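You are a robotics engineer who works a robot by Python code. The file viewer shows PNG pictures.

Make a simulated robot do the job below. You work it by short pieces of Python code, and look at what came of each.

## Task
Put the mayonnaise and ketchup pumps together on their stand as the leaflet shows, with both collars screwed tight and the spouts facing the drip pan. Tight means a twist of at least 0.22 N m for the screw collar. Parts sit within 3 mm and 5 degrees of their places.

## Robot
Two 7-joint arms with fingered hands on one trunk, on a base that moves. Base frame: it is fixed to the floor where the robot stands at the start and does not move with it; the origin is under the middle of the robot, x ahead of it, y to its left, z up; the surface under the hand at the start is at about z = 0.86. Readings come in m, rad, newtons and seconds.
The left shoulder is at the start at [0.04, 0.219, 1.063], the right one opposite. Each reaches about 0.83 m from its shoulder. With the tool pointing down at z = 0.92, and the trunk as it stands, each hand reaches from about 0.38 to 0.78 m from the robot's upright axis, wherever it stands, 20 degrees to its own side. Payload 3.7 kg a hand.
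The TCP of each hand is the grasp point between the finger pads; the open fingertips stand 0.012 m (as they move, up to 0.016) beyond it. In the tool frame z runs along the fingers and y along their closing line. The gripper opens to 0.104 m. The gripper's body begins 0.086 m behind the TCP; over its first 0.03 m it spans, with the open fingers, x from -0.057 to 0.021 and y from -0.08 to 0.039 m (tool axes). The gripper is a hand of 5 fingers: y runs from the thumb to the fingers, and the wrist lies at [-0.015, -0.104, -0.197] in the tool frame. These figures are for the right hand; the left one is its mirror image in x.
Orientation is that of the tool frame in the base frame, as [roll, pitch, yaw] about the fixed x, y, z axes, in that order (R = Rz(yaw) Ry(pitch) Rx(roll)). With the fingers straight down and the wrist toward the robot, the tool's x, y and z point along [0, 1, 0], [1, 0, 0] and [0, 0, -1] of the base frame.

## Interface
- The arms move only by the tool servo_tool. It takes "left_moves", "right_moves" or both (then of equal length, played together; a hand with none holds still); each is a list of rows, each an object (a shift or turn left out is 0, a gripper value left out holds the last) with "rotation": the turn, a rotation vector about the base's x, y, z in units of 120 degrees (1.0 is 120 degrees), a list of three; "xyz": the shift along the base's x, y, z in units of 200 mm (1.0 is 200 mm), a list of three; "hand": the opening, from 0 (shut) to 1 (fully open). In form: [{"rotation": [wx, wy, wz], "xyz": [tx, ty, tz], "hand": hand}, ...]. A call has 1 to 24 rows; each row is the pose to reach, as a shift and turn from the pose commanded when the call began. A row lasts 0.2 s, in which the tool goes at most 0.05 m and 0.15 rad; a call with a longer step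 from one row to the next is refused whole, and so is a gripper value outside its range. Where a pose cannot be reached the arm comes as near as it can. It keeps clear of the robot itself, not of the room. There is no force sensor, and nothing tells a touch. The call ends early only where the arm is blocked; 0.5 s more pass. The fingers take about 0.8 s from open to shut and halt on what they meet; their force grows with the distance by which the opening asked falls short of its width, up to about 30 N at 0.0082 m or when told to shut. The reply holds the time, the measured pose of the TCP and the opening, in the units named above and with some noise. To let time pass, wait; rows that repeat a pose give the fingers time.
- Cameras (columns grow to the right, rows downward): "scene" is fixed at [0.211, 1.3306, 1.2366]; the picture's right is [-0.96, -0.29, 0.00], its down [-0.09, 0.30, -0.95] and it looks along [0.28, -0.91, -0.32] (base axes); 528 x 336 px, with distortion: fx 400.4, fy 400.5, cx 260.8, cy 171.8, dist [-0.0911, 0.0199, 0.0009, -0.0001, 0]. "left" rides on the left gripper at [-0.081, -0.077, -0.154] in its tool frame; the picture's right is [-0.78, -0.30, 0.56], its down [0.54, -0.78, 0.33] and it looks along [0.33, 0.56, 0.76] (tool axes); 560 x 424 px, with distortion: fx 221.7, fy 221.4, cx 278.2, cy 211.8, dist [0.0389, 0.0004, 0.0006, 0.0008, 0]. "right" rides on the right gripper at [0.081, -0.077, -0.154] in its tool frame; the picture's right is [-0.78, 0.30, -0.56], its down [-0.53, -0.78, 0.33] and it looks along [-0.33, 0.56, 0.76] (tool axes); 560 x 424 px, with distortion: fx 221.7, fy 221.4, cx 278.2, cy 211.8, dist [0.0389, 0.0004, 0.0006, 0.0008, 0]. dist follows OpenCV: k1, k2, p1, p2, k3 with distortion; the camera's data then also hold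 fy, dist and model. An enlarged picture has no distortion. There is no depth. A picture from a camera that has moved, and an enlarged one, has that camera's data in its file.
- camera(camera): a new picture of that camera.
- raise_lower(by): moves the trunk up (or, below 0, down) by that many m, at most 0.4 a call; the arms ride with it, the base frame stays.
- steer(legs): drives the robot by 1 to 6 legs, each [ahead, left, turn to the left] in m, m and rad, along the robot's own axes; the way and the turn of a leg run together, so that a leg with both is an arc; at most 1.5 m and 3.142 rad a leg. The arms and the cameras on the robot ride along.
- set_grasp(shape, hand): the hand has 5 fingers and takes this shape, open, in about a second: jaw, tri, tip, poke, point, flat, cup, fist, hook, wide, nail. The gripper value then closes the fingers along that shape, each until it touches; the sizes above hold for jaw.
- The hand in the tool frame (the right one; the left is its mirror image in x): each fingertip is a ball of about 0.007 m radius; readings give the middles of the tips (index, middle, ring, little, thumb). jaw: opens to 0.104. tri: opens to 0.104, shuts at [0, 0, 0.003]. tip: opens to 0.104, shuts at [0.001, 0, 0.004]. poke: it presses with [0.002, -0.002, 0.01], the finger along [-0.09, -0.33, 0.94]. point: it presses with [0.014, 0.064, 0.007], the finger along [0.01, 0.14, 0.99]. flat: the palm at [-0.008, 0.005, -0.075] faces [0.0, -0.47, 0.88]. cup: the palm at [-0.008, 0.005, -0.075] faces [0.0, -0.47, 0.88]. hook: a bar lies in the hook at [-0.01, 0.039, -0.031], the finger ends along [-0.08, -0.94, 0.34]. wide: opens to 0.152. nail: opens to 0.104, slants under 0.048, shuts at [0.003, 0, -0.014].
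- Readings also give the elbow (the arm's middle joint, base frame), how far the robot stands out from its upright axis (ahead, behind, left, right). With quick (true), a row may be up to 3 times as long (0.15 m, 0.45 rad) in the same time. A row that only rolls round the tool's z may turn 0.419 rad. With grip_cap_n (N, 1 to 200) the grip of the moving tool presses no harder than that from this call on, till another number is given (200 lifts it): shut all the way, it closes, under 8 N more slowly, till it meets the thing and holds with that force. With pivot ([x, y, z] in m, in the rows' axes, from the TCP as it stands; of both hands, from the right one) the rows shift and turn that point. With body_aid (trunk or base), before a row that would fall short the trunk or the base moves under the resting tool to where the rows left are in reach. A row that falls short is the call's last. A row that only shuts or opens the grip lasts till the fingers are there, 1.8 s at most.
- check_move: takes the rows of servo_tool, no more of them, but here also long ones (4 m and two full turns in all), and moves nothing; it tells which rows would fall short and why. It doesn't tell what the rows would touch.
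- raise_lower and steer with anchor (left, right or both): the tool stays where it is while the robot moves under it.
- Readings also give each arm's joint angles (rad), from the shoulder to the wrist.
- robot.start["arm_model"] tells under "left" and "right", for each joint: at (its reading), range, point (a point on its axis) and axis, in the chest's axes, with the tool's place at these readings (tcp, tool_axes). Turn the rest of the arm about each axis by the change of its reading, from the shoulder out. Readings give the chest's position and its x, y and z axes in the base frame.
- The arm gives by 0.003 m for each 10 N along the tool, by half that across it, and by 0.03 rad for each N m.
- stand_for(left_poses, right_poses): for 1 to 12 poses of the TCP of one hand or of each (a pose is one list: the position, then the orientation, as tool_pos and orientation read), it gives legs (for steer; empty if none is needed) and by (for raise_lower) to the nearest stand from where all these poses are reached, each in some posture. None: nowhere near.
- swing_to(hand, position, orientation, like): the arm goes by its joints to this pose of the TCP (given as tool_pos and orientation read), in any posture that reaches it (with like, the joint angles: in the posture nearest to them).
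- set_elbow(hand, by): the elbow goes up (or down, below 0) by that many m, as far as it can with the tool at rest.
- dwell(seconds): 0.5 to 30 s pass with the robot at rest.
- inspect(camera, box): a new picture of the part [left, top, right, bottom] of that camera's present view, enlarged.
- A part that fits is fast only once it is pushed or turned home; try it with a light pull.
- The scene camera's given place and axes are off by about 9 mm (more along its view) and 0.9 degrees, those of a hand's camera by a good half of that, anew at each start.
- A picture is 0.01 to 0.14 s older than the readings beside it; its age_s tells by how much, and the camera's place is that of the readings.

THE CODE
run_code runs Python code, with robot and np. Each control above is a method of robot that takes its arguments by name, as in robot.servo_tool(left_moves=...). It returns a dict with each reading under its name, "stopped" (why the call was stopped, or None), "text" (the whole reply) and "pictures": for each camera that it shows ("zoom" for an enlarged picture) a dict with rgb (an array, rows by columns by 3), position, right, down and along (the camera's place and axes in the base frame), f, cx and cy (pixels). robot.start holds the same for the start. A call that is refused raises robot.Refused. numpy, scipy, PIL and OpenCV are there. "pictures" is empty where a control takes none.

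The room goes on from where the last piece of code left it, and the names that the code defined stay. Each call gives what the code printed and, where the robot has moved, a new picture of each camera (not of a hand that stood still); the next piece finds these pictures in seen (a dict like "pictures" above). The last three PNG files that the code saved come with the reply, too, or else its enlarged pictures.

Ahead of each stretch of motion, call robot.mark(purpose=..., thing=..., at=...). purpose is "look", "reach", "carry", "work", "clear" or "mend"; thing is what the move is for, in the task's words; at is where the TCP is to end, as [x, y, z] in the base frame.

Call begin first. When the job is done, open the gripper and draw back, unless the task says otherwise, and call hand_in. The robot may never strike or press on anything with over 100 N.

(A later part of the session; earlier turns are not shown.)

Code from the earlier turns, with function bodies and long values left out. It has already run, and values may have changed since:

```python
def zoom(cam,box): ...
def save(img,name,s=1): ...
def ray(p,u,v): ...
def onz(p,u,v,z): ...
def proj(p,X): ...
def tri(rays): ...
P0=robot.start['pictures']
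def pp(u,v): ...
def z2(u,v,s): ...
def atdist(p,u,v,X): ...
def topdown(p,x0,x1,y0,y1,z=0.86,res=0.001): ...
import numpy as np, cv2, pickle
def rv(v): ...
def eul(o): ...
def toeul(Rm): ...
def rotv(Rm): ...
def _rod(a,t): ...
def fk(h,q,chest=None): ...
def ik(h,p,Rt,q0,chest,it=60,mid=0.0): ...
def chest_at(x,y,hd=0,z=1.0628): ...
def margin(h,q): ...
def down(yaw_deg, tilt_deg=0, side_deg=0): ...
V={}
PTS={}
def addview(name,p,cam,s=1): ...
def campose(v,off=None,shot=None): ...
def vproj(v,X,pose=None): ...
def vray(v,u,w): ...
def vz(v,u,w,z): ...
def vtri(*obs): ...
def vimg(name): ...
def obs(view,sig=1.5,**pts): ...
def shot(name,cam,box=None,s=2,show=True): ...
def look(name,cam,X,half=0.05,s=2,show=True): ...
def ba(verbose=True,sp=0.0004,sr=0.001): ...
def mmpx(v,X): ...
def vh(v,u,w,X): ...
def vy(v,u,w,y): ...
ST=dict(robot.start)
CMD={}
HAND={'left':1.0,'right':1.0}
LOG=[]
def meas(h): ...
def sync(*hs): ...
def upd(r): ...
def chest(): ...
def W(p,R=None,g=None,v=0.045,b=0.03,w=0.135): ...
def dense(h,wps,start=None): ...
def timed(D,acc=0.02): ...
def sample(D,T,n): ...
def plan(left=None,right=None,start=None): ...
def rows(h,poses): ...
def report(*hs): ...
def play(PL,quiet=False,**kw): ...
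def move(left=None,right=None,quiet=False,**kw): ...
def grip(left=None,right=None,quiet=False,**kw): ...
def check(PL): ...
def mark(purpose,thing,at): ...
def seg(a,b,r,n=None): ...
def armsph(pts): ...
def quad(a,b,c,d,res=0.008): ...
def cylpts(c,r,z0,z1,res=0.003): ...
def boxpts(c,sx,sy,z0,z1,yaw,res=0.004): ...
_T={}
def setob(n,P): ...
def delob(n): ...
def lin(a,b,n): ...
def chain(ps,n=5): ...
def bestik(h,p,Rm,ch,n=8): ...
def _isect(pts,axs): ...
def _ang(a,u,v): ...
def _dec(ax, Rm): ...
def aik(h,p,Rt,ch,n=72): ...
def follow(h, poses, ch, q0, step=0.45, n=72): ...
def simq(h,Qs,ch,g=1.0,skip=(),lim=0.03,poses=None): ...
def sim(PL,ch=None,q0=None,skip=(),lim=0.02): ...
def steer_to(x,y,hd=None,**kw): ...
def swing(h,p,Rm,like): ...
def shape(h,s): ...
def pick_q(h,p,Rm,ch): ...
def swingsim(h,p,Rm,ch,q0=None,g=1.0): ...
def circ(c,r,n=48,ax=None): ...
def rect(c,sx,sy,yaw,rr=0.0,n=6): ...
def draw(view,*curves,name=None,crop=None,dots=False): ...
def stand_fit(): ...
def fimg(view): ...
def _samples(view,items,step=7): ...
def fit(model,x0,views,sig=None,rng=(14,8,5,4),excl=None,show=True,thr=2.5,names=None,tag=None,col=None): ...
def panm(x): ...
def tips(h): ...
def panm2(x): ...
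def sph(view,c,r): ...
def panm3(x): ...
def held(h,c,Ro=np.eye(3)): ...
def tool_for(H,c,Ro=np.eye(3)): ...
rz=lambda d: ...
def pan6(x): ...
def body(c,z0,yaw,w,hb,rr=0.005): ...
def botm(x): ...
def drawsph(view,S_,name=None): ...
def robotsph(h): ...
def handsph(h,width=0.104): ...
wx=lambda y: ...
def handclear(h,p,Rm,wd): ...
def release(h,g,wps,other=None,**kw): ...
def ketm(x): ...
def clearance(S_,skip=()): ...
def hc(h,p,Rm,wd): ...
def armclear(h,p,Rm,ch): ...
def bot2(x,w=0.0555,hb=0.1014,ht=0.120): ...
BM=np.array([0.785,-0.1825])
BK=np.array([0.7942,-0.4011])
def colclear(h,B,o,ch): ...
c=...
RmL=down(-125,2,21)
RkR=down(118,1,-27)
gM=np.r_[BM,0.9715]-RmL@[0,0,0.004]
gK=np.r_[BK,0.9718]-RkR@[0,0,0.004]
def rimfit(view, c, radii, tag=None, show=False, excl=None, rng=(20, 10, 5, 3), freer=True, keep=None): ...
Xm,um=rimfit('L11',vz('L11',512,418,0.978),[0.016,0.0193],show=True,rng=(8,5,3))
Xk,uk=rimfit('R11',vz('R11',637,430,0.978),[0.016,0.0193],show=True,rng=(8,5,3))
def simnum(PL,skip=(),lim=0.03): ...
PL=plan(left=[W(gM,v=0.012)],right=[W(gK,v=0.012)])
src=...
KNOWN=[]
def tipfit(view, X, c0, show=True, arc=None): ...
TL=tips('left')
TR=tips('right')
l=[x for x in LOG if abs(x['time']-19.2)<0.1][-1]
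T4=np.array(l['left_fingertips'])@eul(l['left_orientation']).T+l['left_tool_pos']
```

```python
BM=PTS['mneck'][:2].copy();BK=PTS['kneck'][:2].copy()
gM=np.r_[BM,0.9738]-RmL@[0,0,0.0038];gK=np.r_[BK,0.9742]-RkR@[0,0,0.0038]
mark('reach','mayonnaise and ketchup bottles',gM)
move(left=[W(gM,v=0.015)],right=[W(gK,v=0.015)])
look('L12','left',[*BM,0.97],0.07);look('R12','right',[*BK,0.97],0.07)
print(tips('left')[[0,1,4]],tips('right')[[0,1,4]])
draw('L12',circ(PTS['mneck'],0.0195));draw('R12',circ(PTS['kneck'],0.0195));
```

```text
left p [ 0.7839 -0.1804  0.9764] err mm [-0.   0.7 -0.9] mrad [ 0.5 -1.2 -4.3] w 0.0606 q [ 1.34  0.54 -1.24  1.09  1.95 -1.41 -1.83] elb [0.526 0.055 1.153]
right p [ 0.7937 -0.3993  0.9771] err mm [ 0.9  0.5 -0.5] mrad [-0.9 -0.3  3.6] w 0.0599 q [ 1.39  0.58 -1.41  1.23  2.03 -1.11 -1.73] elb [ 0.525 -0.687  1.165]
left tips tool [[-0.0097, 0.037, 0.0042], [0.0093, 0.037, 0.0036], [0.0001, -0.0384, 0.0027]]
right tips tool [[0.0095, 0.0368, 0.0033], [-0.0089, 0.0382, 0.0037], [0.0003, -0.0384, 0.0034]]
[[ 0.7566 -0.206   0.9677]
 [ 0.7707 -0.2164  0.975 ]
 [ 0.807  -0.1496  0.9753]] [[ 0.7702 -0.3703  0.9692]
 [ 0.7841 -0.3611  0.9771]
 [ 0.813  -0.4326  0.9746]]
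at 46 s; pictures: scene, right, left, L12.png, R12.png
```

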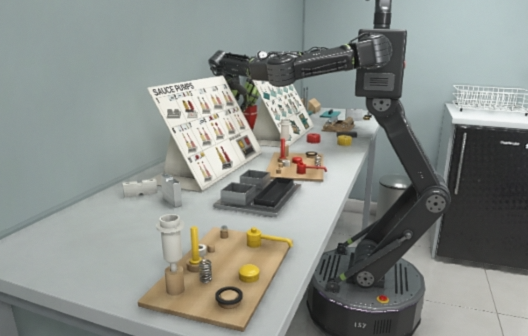

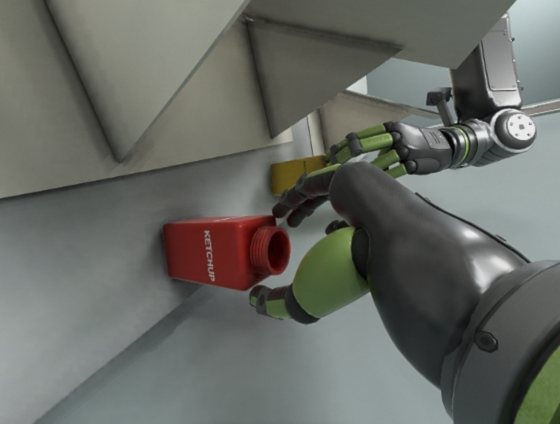

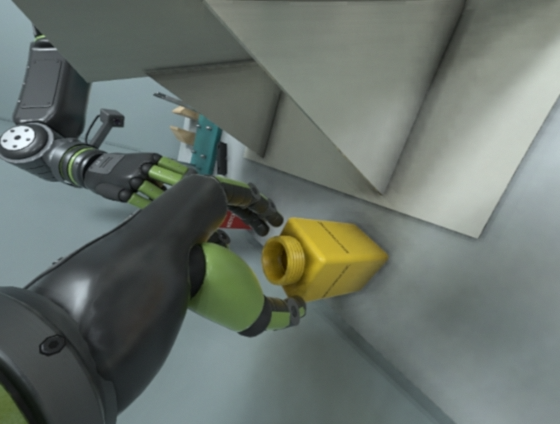

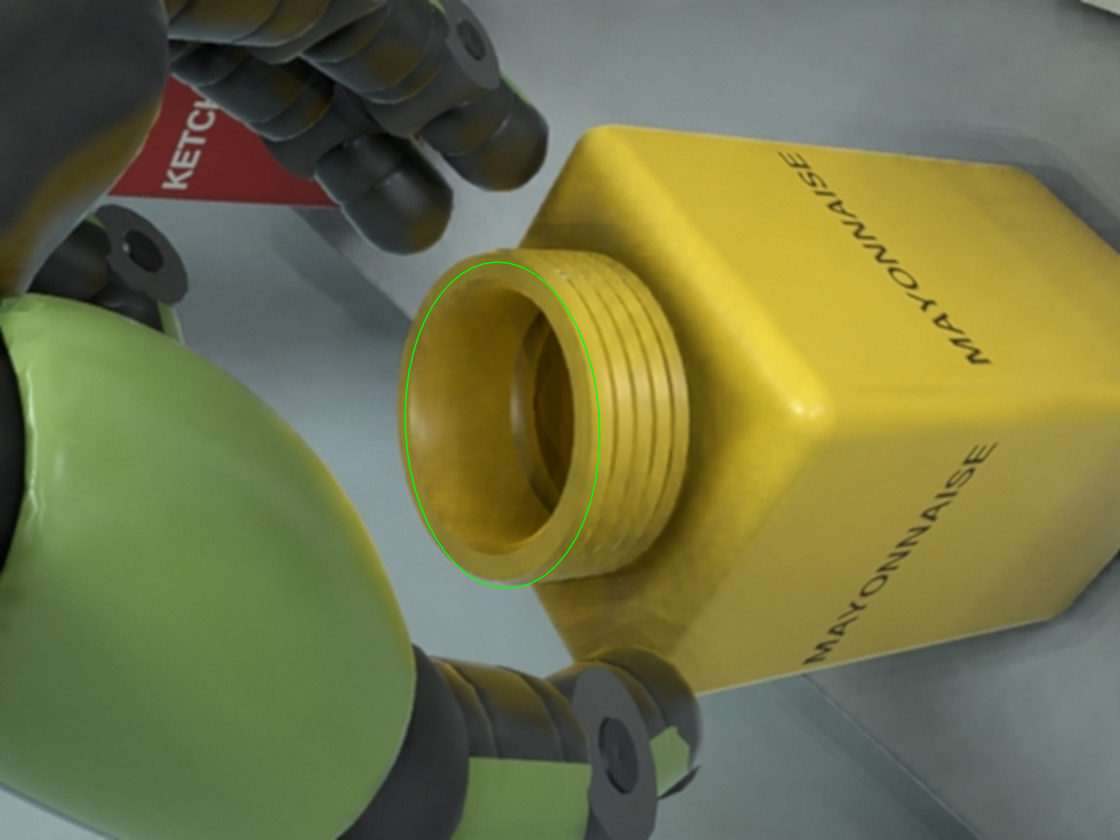

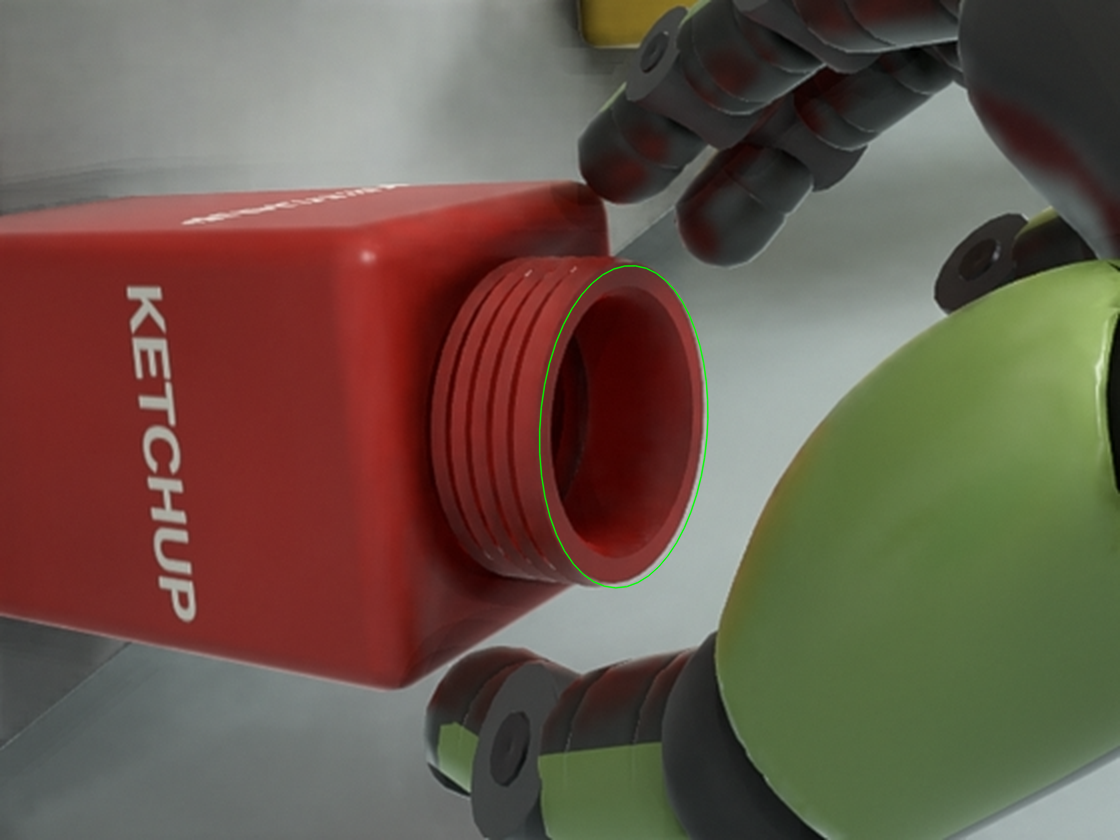

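```python
PL={'left':[(CMD['left'][0]+[0,0,0.0016],CMD['left'][1],0.52),(CMD['left'][0]+[0,0,0.0016],CMD['left'][1],0.0)],'right':[(CMD['right'][0]+[0,0,0.0004],CMD['right'][1],0.52),(CMD['right'][0]+[0,0,0.0004],CMD['right'][1],0.0)]}
play(PL,grip_cap_n=20)
look('L13','left',[*BM,0.95],0.09);look('R13','right',[*BK,0.95],0.09)
print(tips('left')[[0,1,4]],tips('right')[[0,1,4]])
```

```text
left p [ 0.7827 -0.1809  0.9784] err mm [-1.2  0.2 -0.5] mrad [-0.1 -2.  -1.3] w 0.0372 q [ 1.34  0.53 -1.24  1.09  1.95 -1.42 -1.84] elb [0.524 0.055 1.151]
right p [ 0.7917 -0.3982  0.9806] err mm [-1.1  1.6  2.6] mrad [9.5 3.1 5. ] w 0.0368 q [ 1.39  0.58 -1.4   1.23  2.04 -1.12 -1.73] elb [ 0.525 -0.687  1.165]
left tips tool [[-0.0076, 0.0304, 0.003], [0.0089, 0.0236, 0.0036], [-0.0001, -0.0252, 0.0038]]
right tips tool [[0.0093, 0.0287, 0.0039], [-0.0084, 0.026, 0.0032], [0.0018, -0.022, 0.0017]]
[[ 0.7604 -0.2021  0.9718]
 [ 0.777  -0.2057  0.9774]
 [ 0.7983 -0.1609  0.9757]] [[ 0.7724 -0.3761  0.9727]
 [ 0.7872 -0.3711  0.9814]
 [ 0.8014 -0.418   0.9784]]
at 47 s; pictures: scene, right, left, L13.png, R13.png
```

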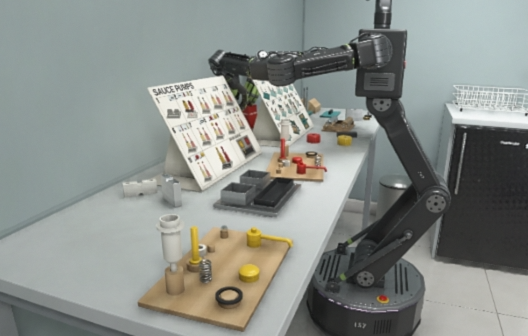

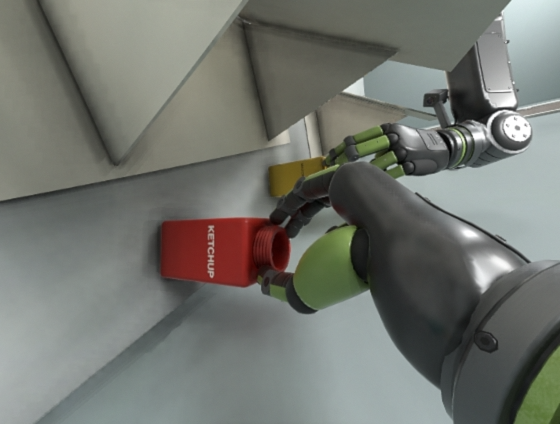

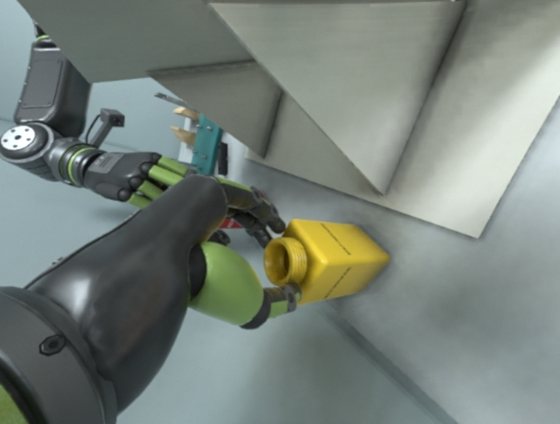

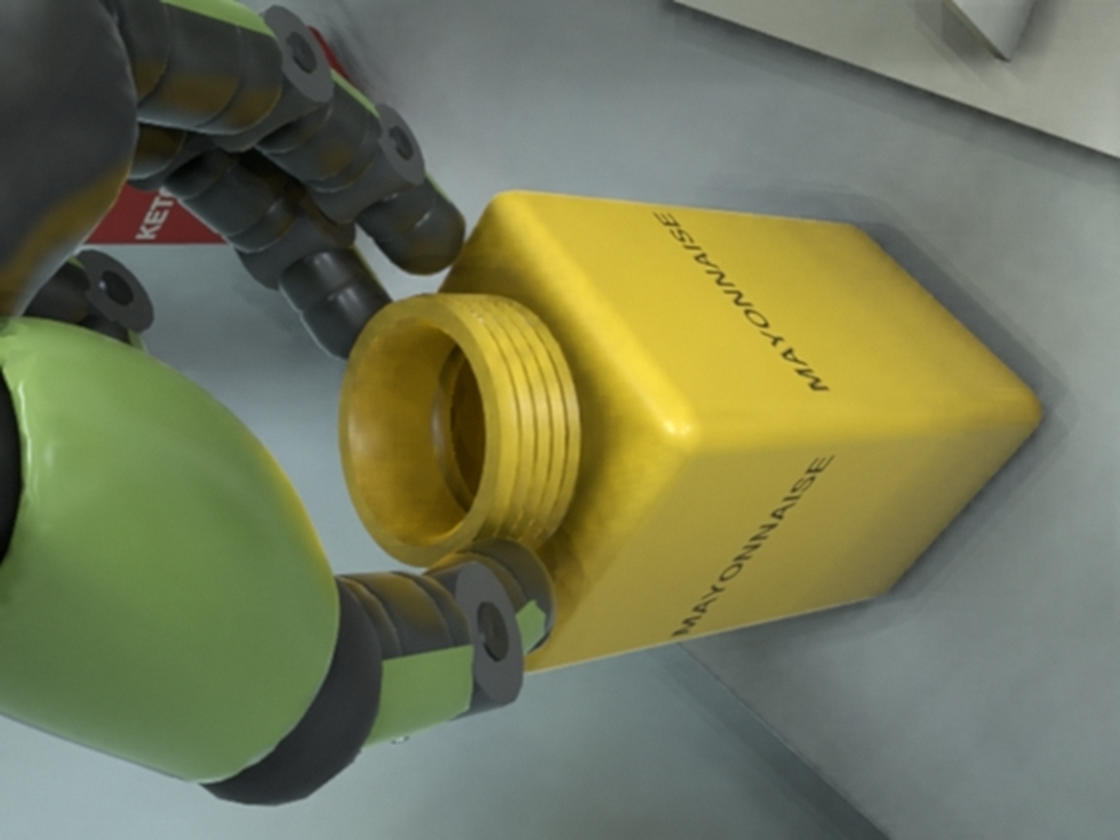

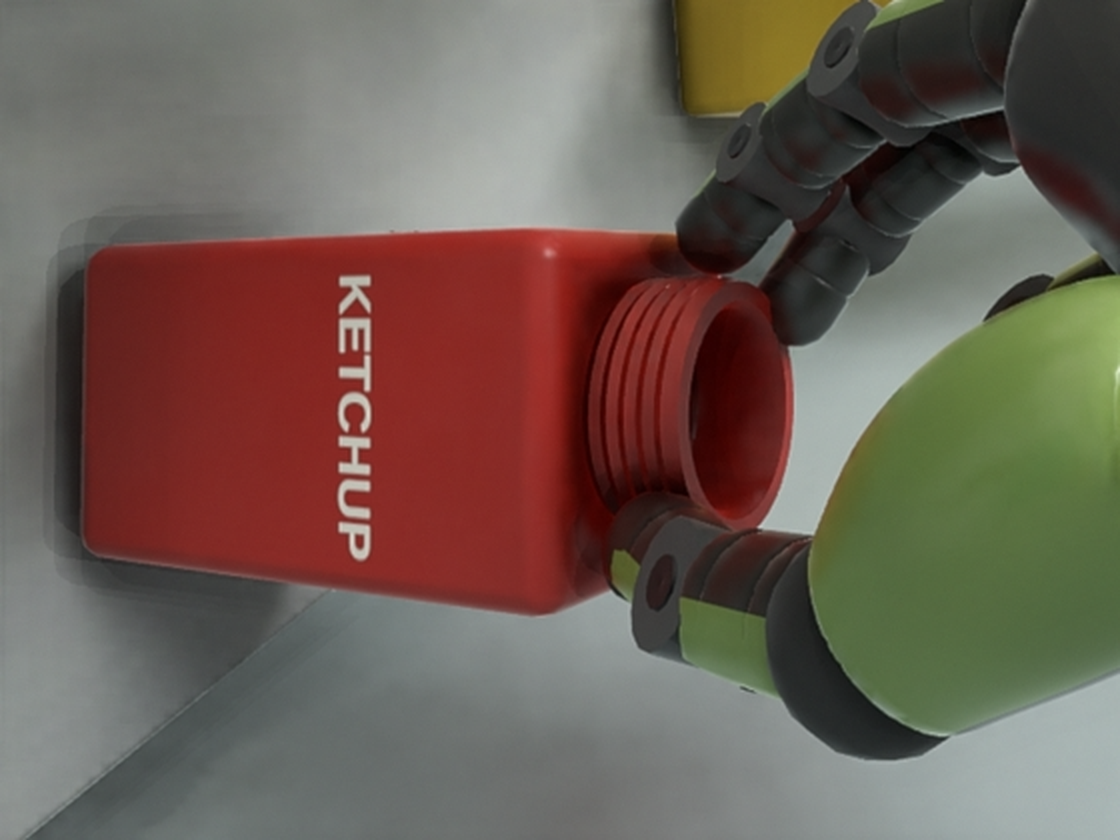

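```python
def bot6(x):
    # origin: centre of the neck's top
    Rm=rv([x[3],x[4],0])@rv([0,0,x[5]]);T=lambda P:P@Rm.T+x[:3]
    return [('hull',T(body([0,0],-0.120,0,0.0555,0.1014,0.004))),('curve',T(circ([0,0,0],0.0163))),('curve',T(circ([0,0,0],0.0193)))]
sg=[.004,.004,.0015,.05,.05,.3]
xm=fit(bot6,np.r_[PTS['mneck'],0,0,np.radians(-20)],['L13'],sig=sg,rng=(20,12,6,4),excl={'L13':[(330,535,560,720),(330,270,460,330)]},tag='mayo')
xk=fit(bot6,np.r_[0.793,-0.397,0.9805,0,0,np.radians(-30)],['R13'],sig=sg,rng=(20,12,6,4),excl={'R13':[(605,490,760,680),(670,200,800,345)]},tag='ket')
for h,x in (('left',xm),('right',xk)):
    T=tips(h)[[0,1,4]];print(np.degrees(x[3:]),[(round(np.linalg.norm((t-x[:3])[:2]),4),round(t[2]-x[2],4)) for t in T])
```

```text
mayo [ 0.7863 -0.1814  0.9824  0.0142  0.009  -0.3559] sd [0.0001 0.0002 0.0002 0.0017 0.0012 0.0035] n [274] inl 0.76
ket [ 0.7934 -0.3944  0.9795 -0.0522  0.0113 -0.459 ] sd [0.0001 0.0002 0.0002 0.0016 0.0016 0.0032] n [273] inl 0.73
left tips tool [[-0.0076, 0.0304, 0.003], [0.0089, 0.0236, 0.0036], [-0.0001, -0.0252, 0.0038]]
[  0.8158   0.5136 -20.3889] [(np.float64(0.0332), np.float64(-0.0107)), (np.float64(0.026), np.float64(-0.0051)), (np.float64(0.0237), np.float64(-0.0067))]
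right tips tool [[0.0093, 0.0287, 0.0039], [-0.0084, 0.026, 0.0032], [0.0018, -0.022, 0.0017]]
[ -2.9881   0.6474 -26.2964] [(np.float64(0.0279), np.float64(-0.0068)), (np.float64(0.0241), np.float64(0.0019)), (np.float64(0.0249), np.float64(-0.001))]
at 47 s; pictures: mayo.png, ket.png
```

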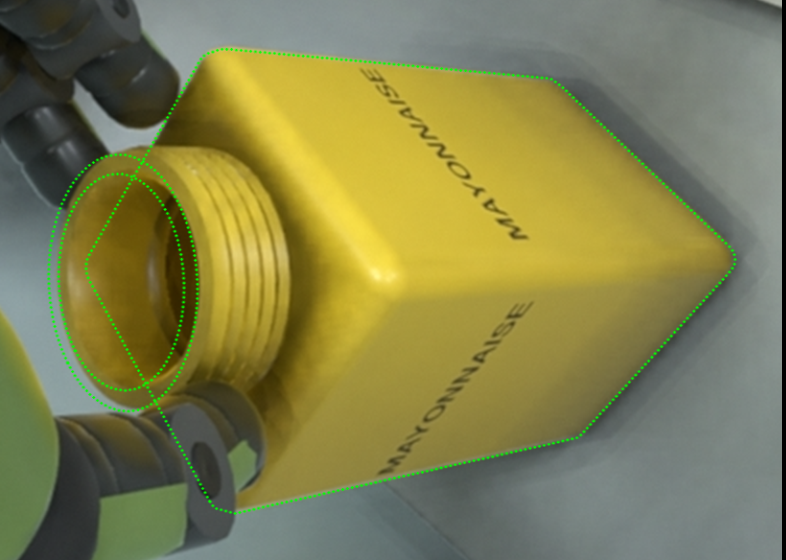

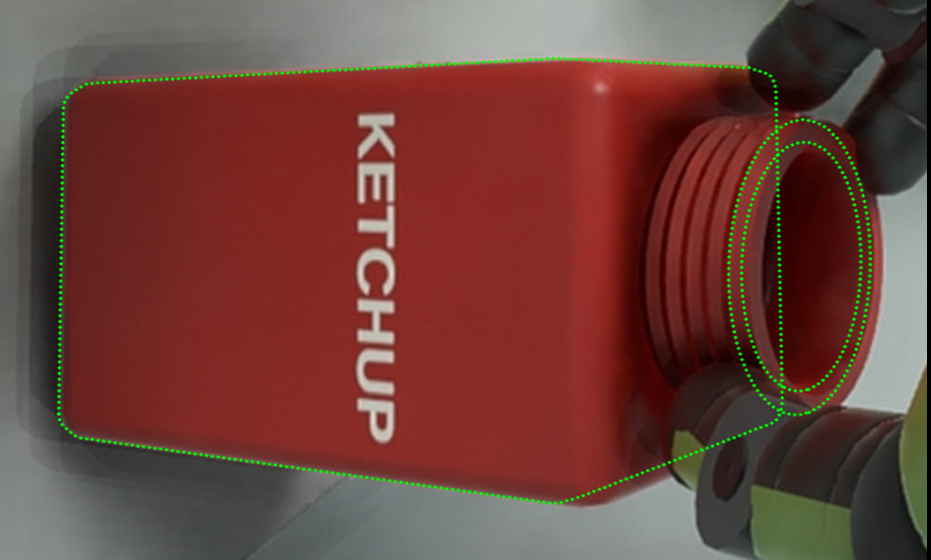

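```python
def fullview(name,like):
    v=dict(V[like]);p=P0[v['cam']];v.update(f=p['f'],fy=p['fy'],cx=p['cx'],cy=p['cy'],dist=p['dist'],s=1);V[name]=v
fullview('f0','aL');fullview('f1','L1a');fullview('f2','L2a');fullview('f7','L7')
print(vtri(('f0',85,182),('f1',133,201),('f2',228,140),('f7',45,231)))
Xw=vtri(('f0',85,182),('f2',228,140),('f7',45,231));print(Xw,0.8685+0.059*Xw[0][1])
shot('L13b','left',[0,0,260,250]);shot('R13b','right',[300,0,560,230])
drawsph('L13b',robotsph('right'));drawsph('R13b',robotsph('left'))
```

```text
(array([0.9496, 1.0732, 1.1492]), [0.0037548576084706848, 0.0036837344599355308, 0.0007915034766000656, 0.001479434097589585])
(array([0.9499, 1.0721, 1.1483]), [0.0025675306917770976, 0.0005864036782219914, 0.0022086347955065197]) 0.9317540525932269
at 47 s; pictures: L13b.png, R13b.png
```

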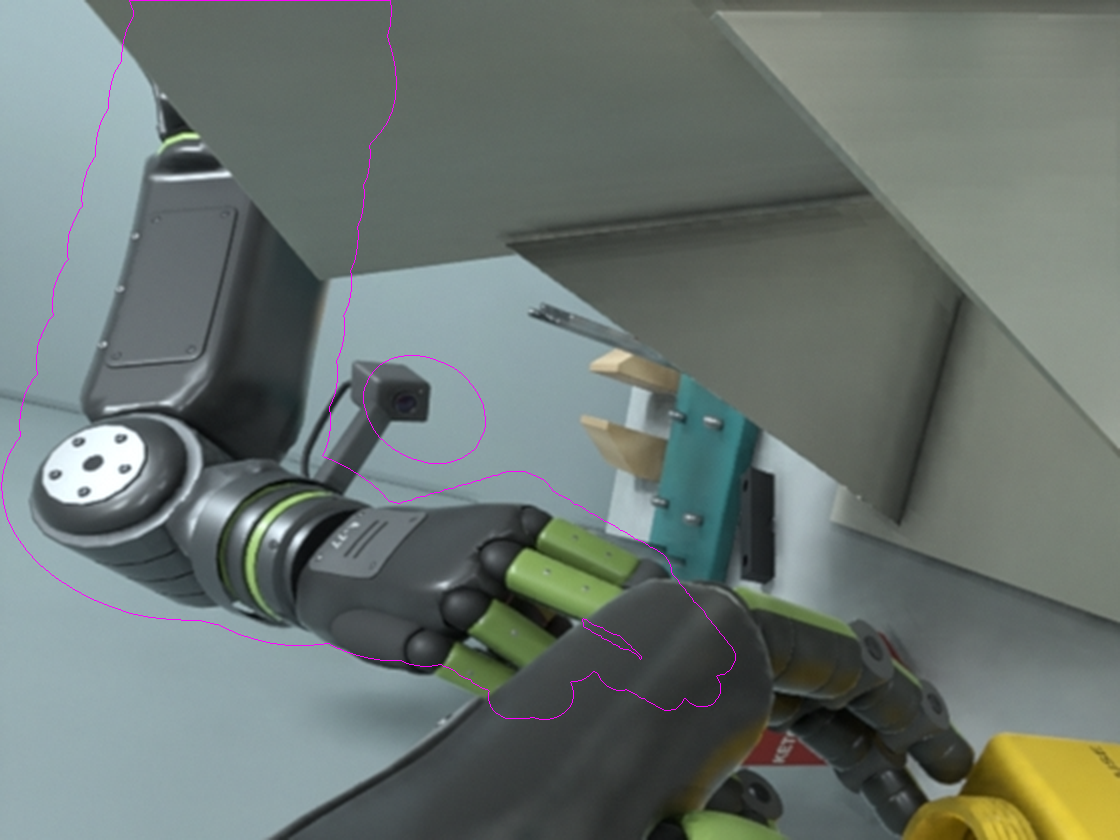

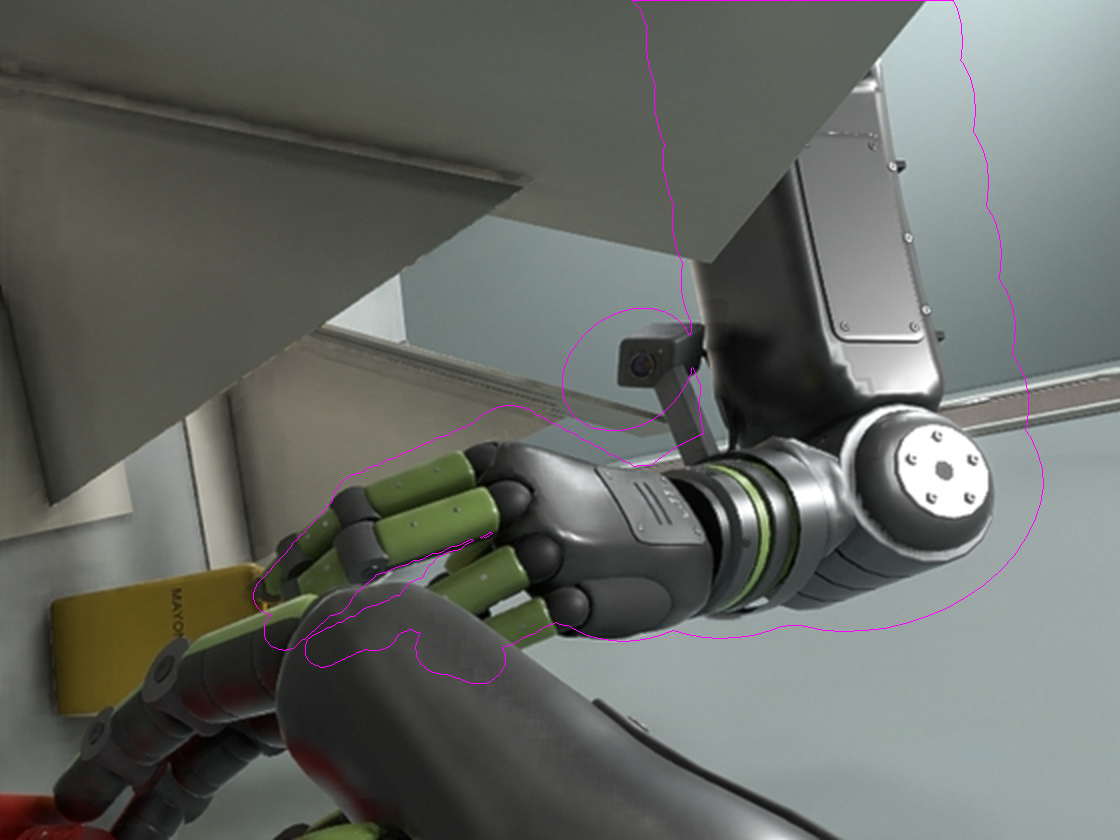

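```python
def clearance(S_,skip=()):
    o={n:float((T.query(S_[:,:3])[0]-S_[:,3]).min()) for n,T in _T.items() if n not in skip}
    o['wall']=float(((0.8865+0.059*S_[:,1]-S_[:,0])*0.998-S_[:,3]).min());return o
_hs2=handsph
def handsph(h,width=0.104):
    S_=_hs2(h,width);sg=-1 if h=='left' else 1
    k=np.argmin(np.abs(S_[:,3]-0.025));al=np.array([-0.33*sg,0.56,0.76]);c=np.array([0.081*sg,-0.077,-0.154])
    S_[k]=np.r_[c-0.011*al,0.017];return np.vstack([S_,np.r_[c-0.028*al,0.018],*seg(c-0.02*al,[-0.015*sg,-0.08,-0.165],0.01)])
def armsph(pts): return np.array(seg(pts[1],pts[3],0.055)+seg(pts[3],pts[5],0.044))
def colclear(h,B,o,ch,z=0.974,wd=0.058):
    Rm=down(*o);g=np.r_[B,z]-Rm@[0,0,0.004];w=9
    for dz in np.linspace(0,0.2,11):
        Hs=handsph(h,wd);Hs[:,:3]=Hs[:,:3]@Rm.T+g+[0,0,dz];c=clearance(Hs,skip=[k for k in _T if k not in('leaf1','leaf2')]);w=min(w,min(c.values()))
    a=[x[2] for x in armclear(h,g,Rm,ch) if 1.14<x[0]<1.22 and x[1]>0.3]
    return round(w,3),round(min(a),3) if a else -1
BK2=np.array([0.7935,-0.398])
for sd in (0,-5,-10,-15):
    out=[(min(c:=colclear('right',BK2,(hd,tl,sd),chest())),c,hd,tl,sd) for hd in range(60,131,10) for tl in(0,)]
    print('neck',sorted(out,reverse=True)[:2])
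for hd in (64,70):
    out=[(min(c:=colclear('right',BK2,(hd,tl,sd),chest(),0.951,0.072)),c,hd,tl,sd) for sd in range(-15,11,5) for tl in(-5,0,5)]
    print('body',sorted(out,reverse=True)[:3])
for sd in (0,5,10,15):
    out=[(min(c:=colclear('left',BM,(hd,tl,sd),chest())),c,hd,tl,sd) for hd in range(-140,-79,10) for tl in(0,)]
    print('Lneck',sorted(out,reverse=True)[:2])
out=[(min(c:=colclear('left',BM,(-110,tl,sd),chest(),0.951,0.072)),c,tl,sd) for sd in range(0,25,5) for tl in(-5,0,5)];print('Lbody',sorted(out,reverse=True)[:3])
```

```text
neck [(0.008, (0.008, 0.023), 80, 0, 0), (0.005, (0.005, 0.029), 70, 0, 0)]
neck [(0.015, (0.015, 0.022), 90, 0, -5), (0.004, (0.006, 0.004), 100, 0, -5)]
neck [(0.014, (0.014, 0.021), 100, 0, -10), (0.002, (0.005, 0.002), 110, 0, -10)]
neck [(0.018, (0.021, 0.018), 110, 0, -15), (-0.001, (0.002, -0.001), 120, 0, -15)]
body [(0.001, (0.001, 0.011), 64, 5, 0), (-0.002, (-0.002, 0.029), 64, -5, 5), (-0.003, (-0.003, 0.021), 64, 0, 5)]
body [(0.003, (0.003, 0.013), 70, 5, 0), (0.0, (0.0, 0.029), 70, -5, 5), (-0.002, (-0.002, 0.023), 70, 0, 5)]
Lneck [(0.018, (0.018, 0.02), -100, 0, 0), (0.006, (0.006, 0.027), -90, 0, 0)]
Lneck [(0.019, (0.021, 0.019), -110, 0, 5), (0.003, (0.003, 0.028), -100, 0, 5)]
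Lneck [(0.018, (0.02, 0.018), -120, 0, 10), (0.016, (0.016, 0.026), -110, 0, 10)]
Lneck [(0.022, (0.032, 0.022), -120, 0, 15), (0.015, (0.015, 0.024), -110, 0, 15)]
Lbody [(0.016, (0.021, 0.016), 0, 5), (0.016, (0.016, 0.017), 0, 10), (0.015, (0.015, 0.015), 0, 15)]
at 47 s; pictures: none, as the robot has not moved
```

```python
for o in ((104,0,-11),(106,0,-12),(107,0,-13)): print(o,colclear('right',BK2,o,chest()))
for o in ((-116,0,10),(-117,0,12)): print(o,colclear('left',BM,o,chest()))
RmL=down(-117,0,11);RkR=down(105,0,-12)
gM=np.r_[BM+[0.0005,0.0005],0.9748]-RmL@[0,0,0.0038];gK=np.r_[BK2,0.9748]-RkR@[0,0,0.0038]
pl,Rl=CMD['left'];pr_,Rr=CMD['right'];HAND['left']=HAND['right']=0.58
PL=plan(left=[W(pl+[0,0,0.002],v=0.01),W(gM,RmL,w=0.08)],right=[W(pr_+[0,0,0.002],v=0.01),W(gK,RkR,w=0.08)])
PL={h:[(*CMD[h],0.58)]+PL[h] for h in PL}
simnum(PL,skip=('mbot','kbot'))
mark('mend','ketchup bottle',gK)
play(PL)
look('L14','left',[*BM,0.95],0.09);look('R14','right',[*BK,0.95],0.09)
print(tips('left')[[0,1,4]],tips('right')[[0,1,4]])
```

```text
(104, 0, -11) (0.019, 0.017)
(106, 0, -12) (0.018, 0.016)
(107, 0, -13) (0.02, 0.018)
(-116, 0, 10) (0.027, 0.025)
(-117, 0, 12) (0.031, 0.026)
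left err 0.0000 [ 1.38  0.46 -1.28  0.94  1.96 -1.48 -1.67] [0.54  0.031 1.162] {('hand', 'leaf1'): (0.022, 0), ('hand', 'wall'): (0.028, 6), ('arm', 'leaf1'): (0.021, 0), ('arm', 'wall'): (0.026, 6)}
right err 0.0001 [ 1.46  0.48 -1.48  1.09  2.04 -1.19 -1.41] [ 0.543 -0.658  1.181] {('hand', 'leaf2'): (0.018, 5), ('hand', 'wall'): (0.02, 6), ('arm', 'wall'): (0.018, 6)}
left p [ 0.7832 -0.1802  0.9765] err mm [-1.8  0.8 -2. ] mrad [-0.5  4.7  1.7] w 0.0599 q [ 1.38  0.46 -1.27  0.95  1.96 -1.49 -1.66] elb [0.537 0.032 1.16 ]
right p [ 0.7933 -0.3953  0.9787] err mm [0.6 2.9 0.2] mrad [-1.2  2.2  1.7] w 0.0604 q [ 1.45  0.48 -1.46  1.1   2.03 -1.2  -1.4 ] elb [ 0.538 -0.657  1.181]
left tips tool [[-0.0082, 0.0373, 0.0044], [0.0086, 0.0382, 0.0046], [0.0, -0.0378, 0.0035]]
right tips tool [[0.0089, 0.0374, 0.0037], [-0.0084, 0.0371, 0.0039], [0.0004, -0.0393, 0.0031]]
[[ 0.7599 -0.2102  0.9707]
 [ 0.7742 -0.2185  0.9737]
 [ 0.8009 -0.1468  0.973 ]] [[ 0.7759 -0.3613  0.9732]
 [ 0.7923 -0.3571  0.9766]
 [ 0.8038 -0.4332  0.9756]]
at 50 s; pictures: scene, right, left, L14.png, R14.png
```

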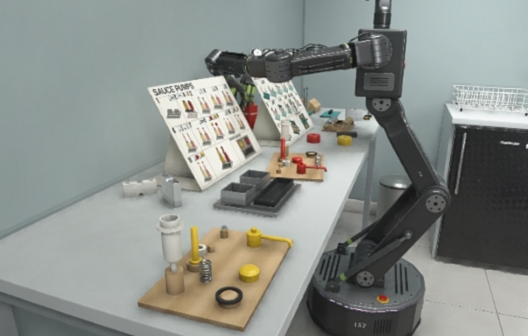

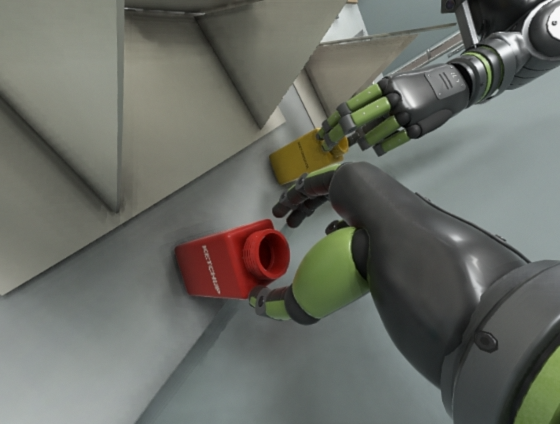

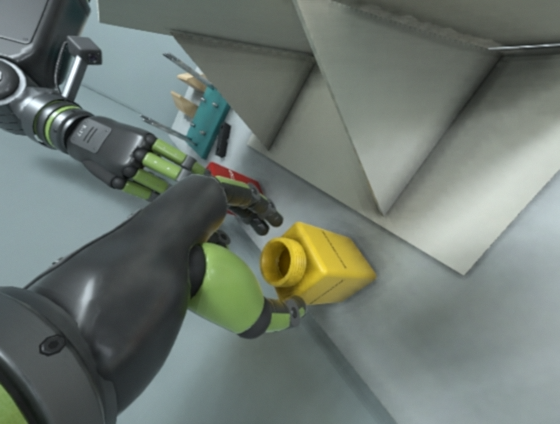

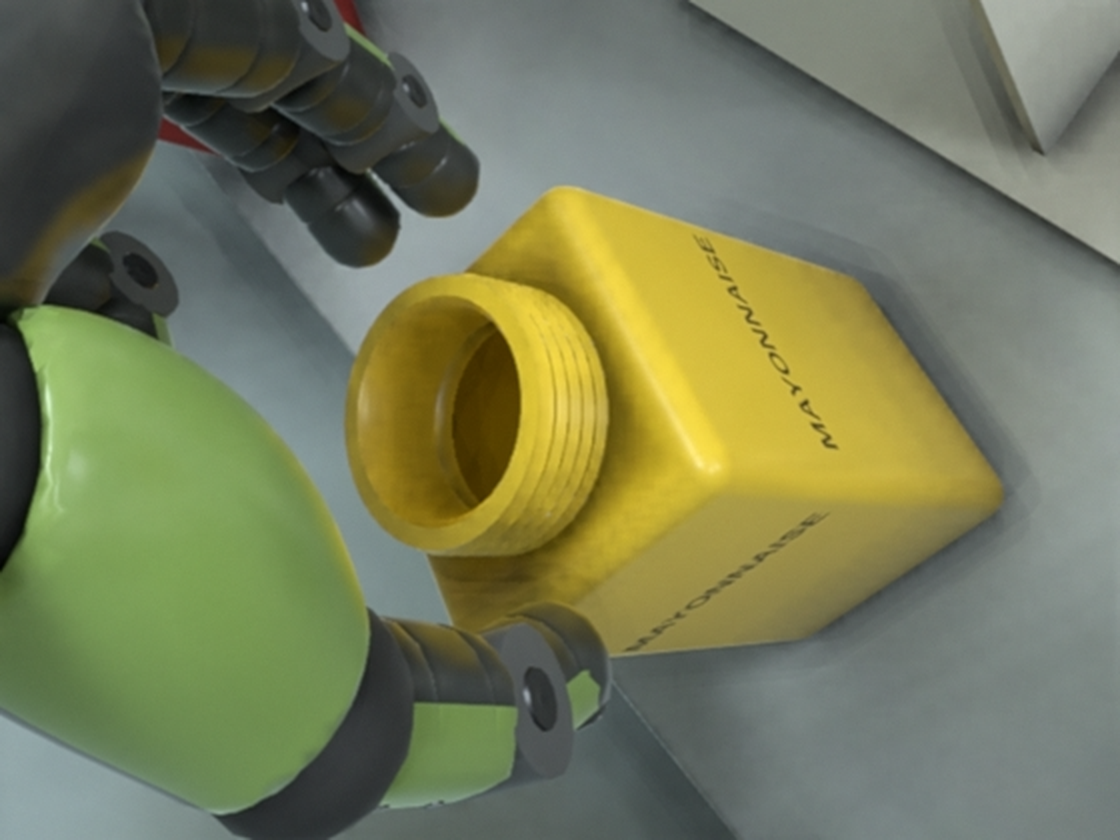

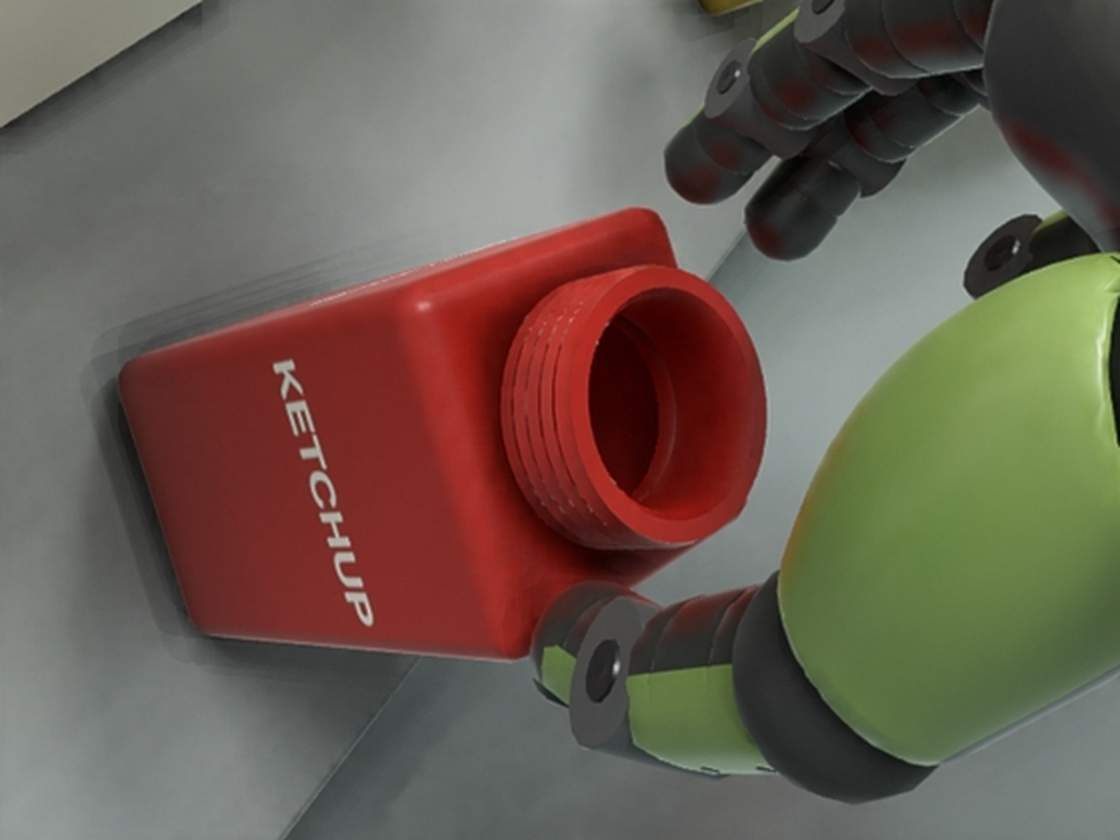

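```python
def botfull(x):
    c=x[:2];top=x[2]
    def kb(v,X,u,n):
        nk=vproj(v,np.vstack([circ([*c,top],0.0205,24),circ([*c,top-0.018],0.0205,24)])).astype(np.float32)
        return cv2.pointPolygonTest(cv2.convexHull(nk),(float(u[0]),float(u[1])),True)<-6
    return [('hull',body(c,top-x[5],np.degrees(x[3]),x[4],x[5]-x[6],0.004),{'keep':kb}),('curve',circ([*c,top],x[7])),('curve',circ([*c,top],x[8]))]
xm0=fit(botfull,np.r_[PTS['mneck'],np.radians(-20),0.0555,0.120,0.0186,0.0164,0.0195],['L11','R2b','L10','L12'],sig=[.003,.003,.003,.05,.002,.003,.002,.0005,.0005],rng=(8,5,3),excl={'L12':[(540,630,720,720)]},tag='mayo')
DIM=xm0[4:].copy()
def botup(x): return botfull(np.r_[x[:4],DIM])
Xm=vz('L14',441,413,xm0[2]);Xk=vz('R14',664,405,xm0[2]);print(Xm,Xk)
xm=fit(botup,np.r_[Xm,np.radians(-20)],['L14'],sig=[.003,.003,.003,.2],rng=(14,8,5,3),excl={'L14':[(430,590,615,720)]},tag='mayo2')
xk=fit(botup,np.r_[Xk,np.radians(-26)],['R14'],sig=[.003,.003,.003,.2],rng=(14,8,5,3),excl={'R14':[(530,570,660,720)]},tag='ket')
print(np.degrees([xm[3],xk[3]]))
```

```text
mayo [ 0.7849 -0.1814  0.9814 -0.344   0.0555  0.12    0.0173  0.0165  0.0194] sd [0.0001 0.0001 0.0001 0.0021 0.0001 0.0001 0.0001 0.     0.    ] n [384, 290, 126, 216] inl 0.65
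[ 0.7846 -0.1776  0.9814] [ 0.7899 -0.4036  0.9814]
mayo2 [ 0.7852 -0.1796  0.981  -0.3652] sd [0.0001 0.0001 0.0001 0.003 ] n [340] inl 0.93
ket [ 0.7903 -0.4026  0.9828 -0.4593] sd [0.0001 0.0001 0.0001 0.0027] n [354] inl 0.82
[-20.9239 -26.3172]
at 50 s; pictures: mayo.png, mayo2.png, ket.png
```

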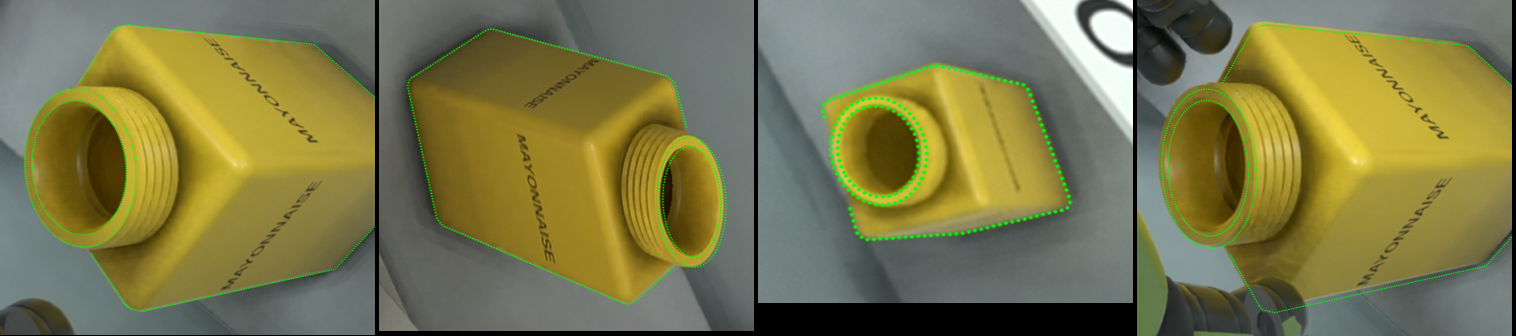

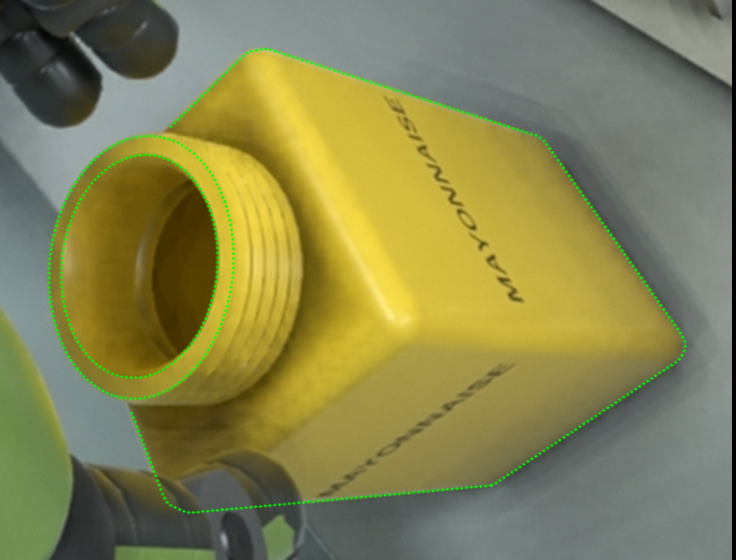

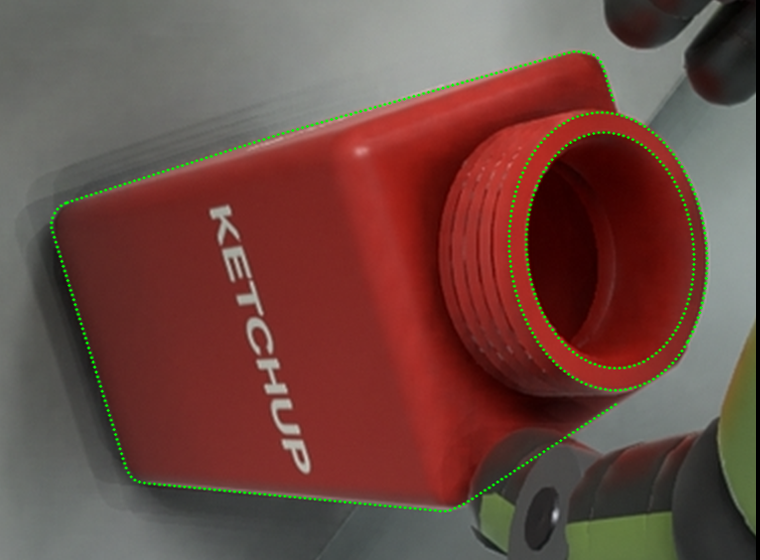

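```python
def aim(h,p,Rm=None):
    # command that should bring the measured pose to (p,Rm)
    pm,Rmm=meas(h);return CMD[h][0]+(np.array(p)-pm),(CMD[h][1] if Rm is None else Rm@Rmm.T@CMD[h][1])
gM=np.r_[xm[:2],0.9760]-RmL@[0,0,0.0038];gK=np.r_[0.7908,-0.4020,0.9765]-RkR@[0,0,0.0038]
a=aim('left',gM)[0];b=aim('right',gK)[0];print(a-CMD['left'][0],b-CMD['right'][0])
PL={'left':[((a+CMD['left'][0])/2,RmL,0.58),(a,RmL,0.55),(a,RmL,0.50),(a,RmL,0.0)],'right':[((b+CMD['right'][0])/2,RkR,0.58),(b,RkR,0.55),(b,RkR,0.50),(b,RkR,0.0)]}
play(PL,grip_cap_n=20)
look('L15','left',[*BM,0.95],0.09);look('R15','right',[*BK,0.95],0.09)
print(tips('left')[[0,1,4]],tips('right')[[0,1,4]])
```

```text
[0.0013 0.001  0.0032] [-0.0033 -0.0069  0.0015]
left p [ 0.7865 -0.1805  0.9809] err mm [ 0.2 -0.5 -0.9] mrad [-0.5  4.7  1.7] w 0.0329 q [ 1.38  0.45 -1.26  0.94  1.96 -1.49 -1.66] elb [0.537 0.036 1.162]
right p [ 0.7892 -0.403   0.9804] err mm [-0.3  2.1  0.4] mrad [-0.7  0.3  1.7] w 0.0314 q [ 1.45  0.51 -1.46  1.12  2.03 -1.2  -1.4 ] elb [ 0.539 -0.663  1.181]
left tips tool [[-0.0081, 0.024, 0.0032], [0.0092, 0.0227, 0.0034], [0.0009, -0.0231, 0.003]]
right tips tool [[0.009, 0.023, 0.0051], [-0.0097, 0.0236, 0.0043], [-0.0002, -0.0247, 0.0021]]
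[[ 0.7691 -0.1986  0.9763]
 [ 0.7849 -0.2051  0.9793]
 [ 0.7982 -0.1606  0.9781]] [[ 0.7757 -0.3828  0.9735]
 [ 0.7931 -0.3775  0.9782]
 [ 0.7962 -0.4267  0.9784]]
at 53 s; pictures: scene, right, left, L15.png, R15.png
```

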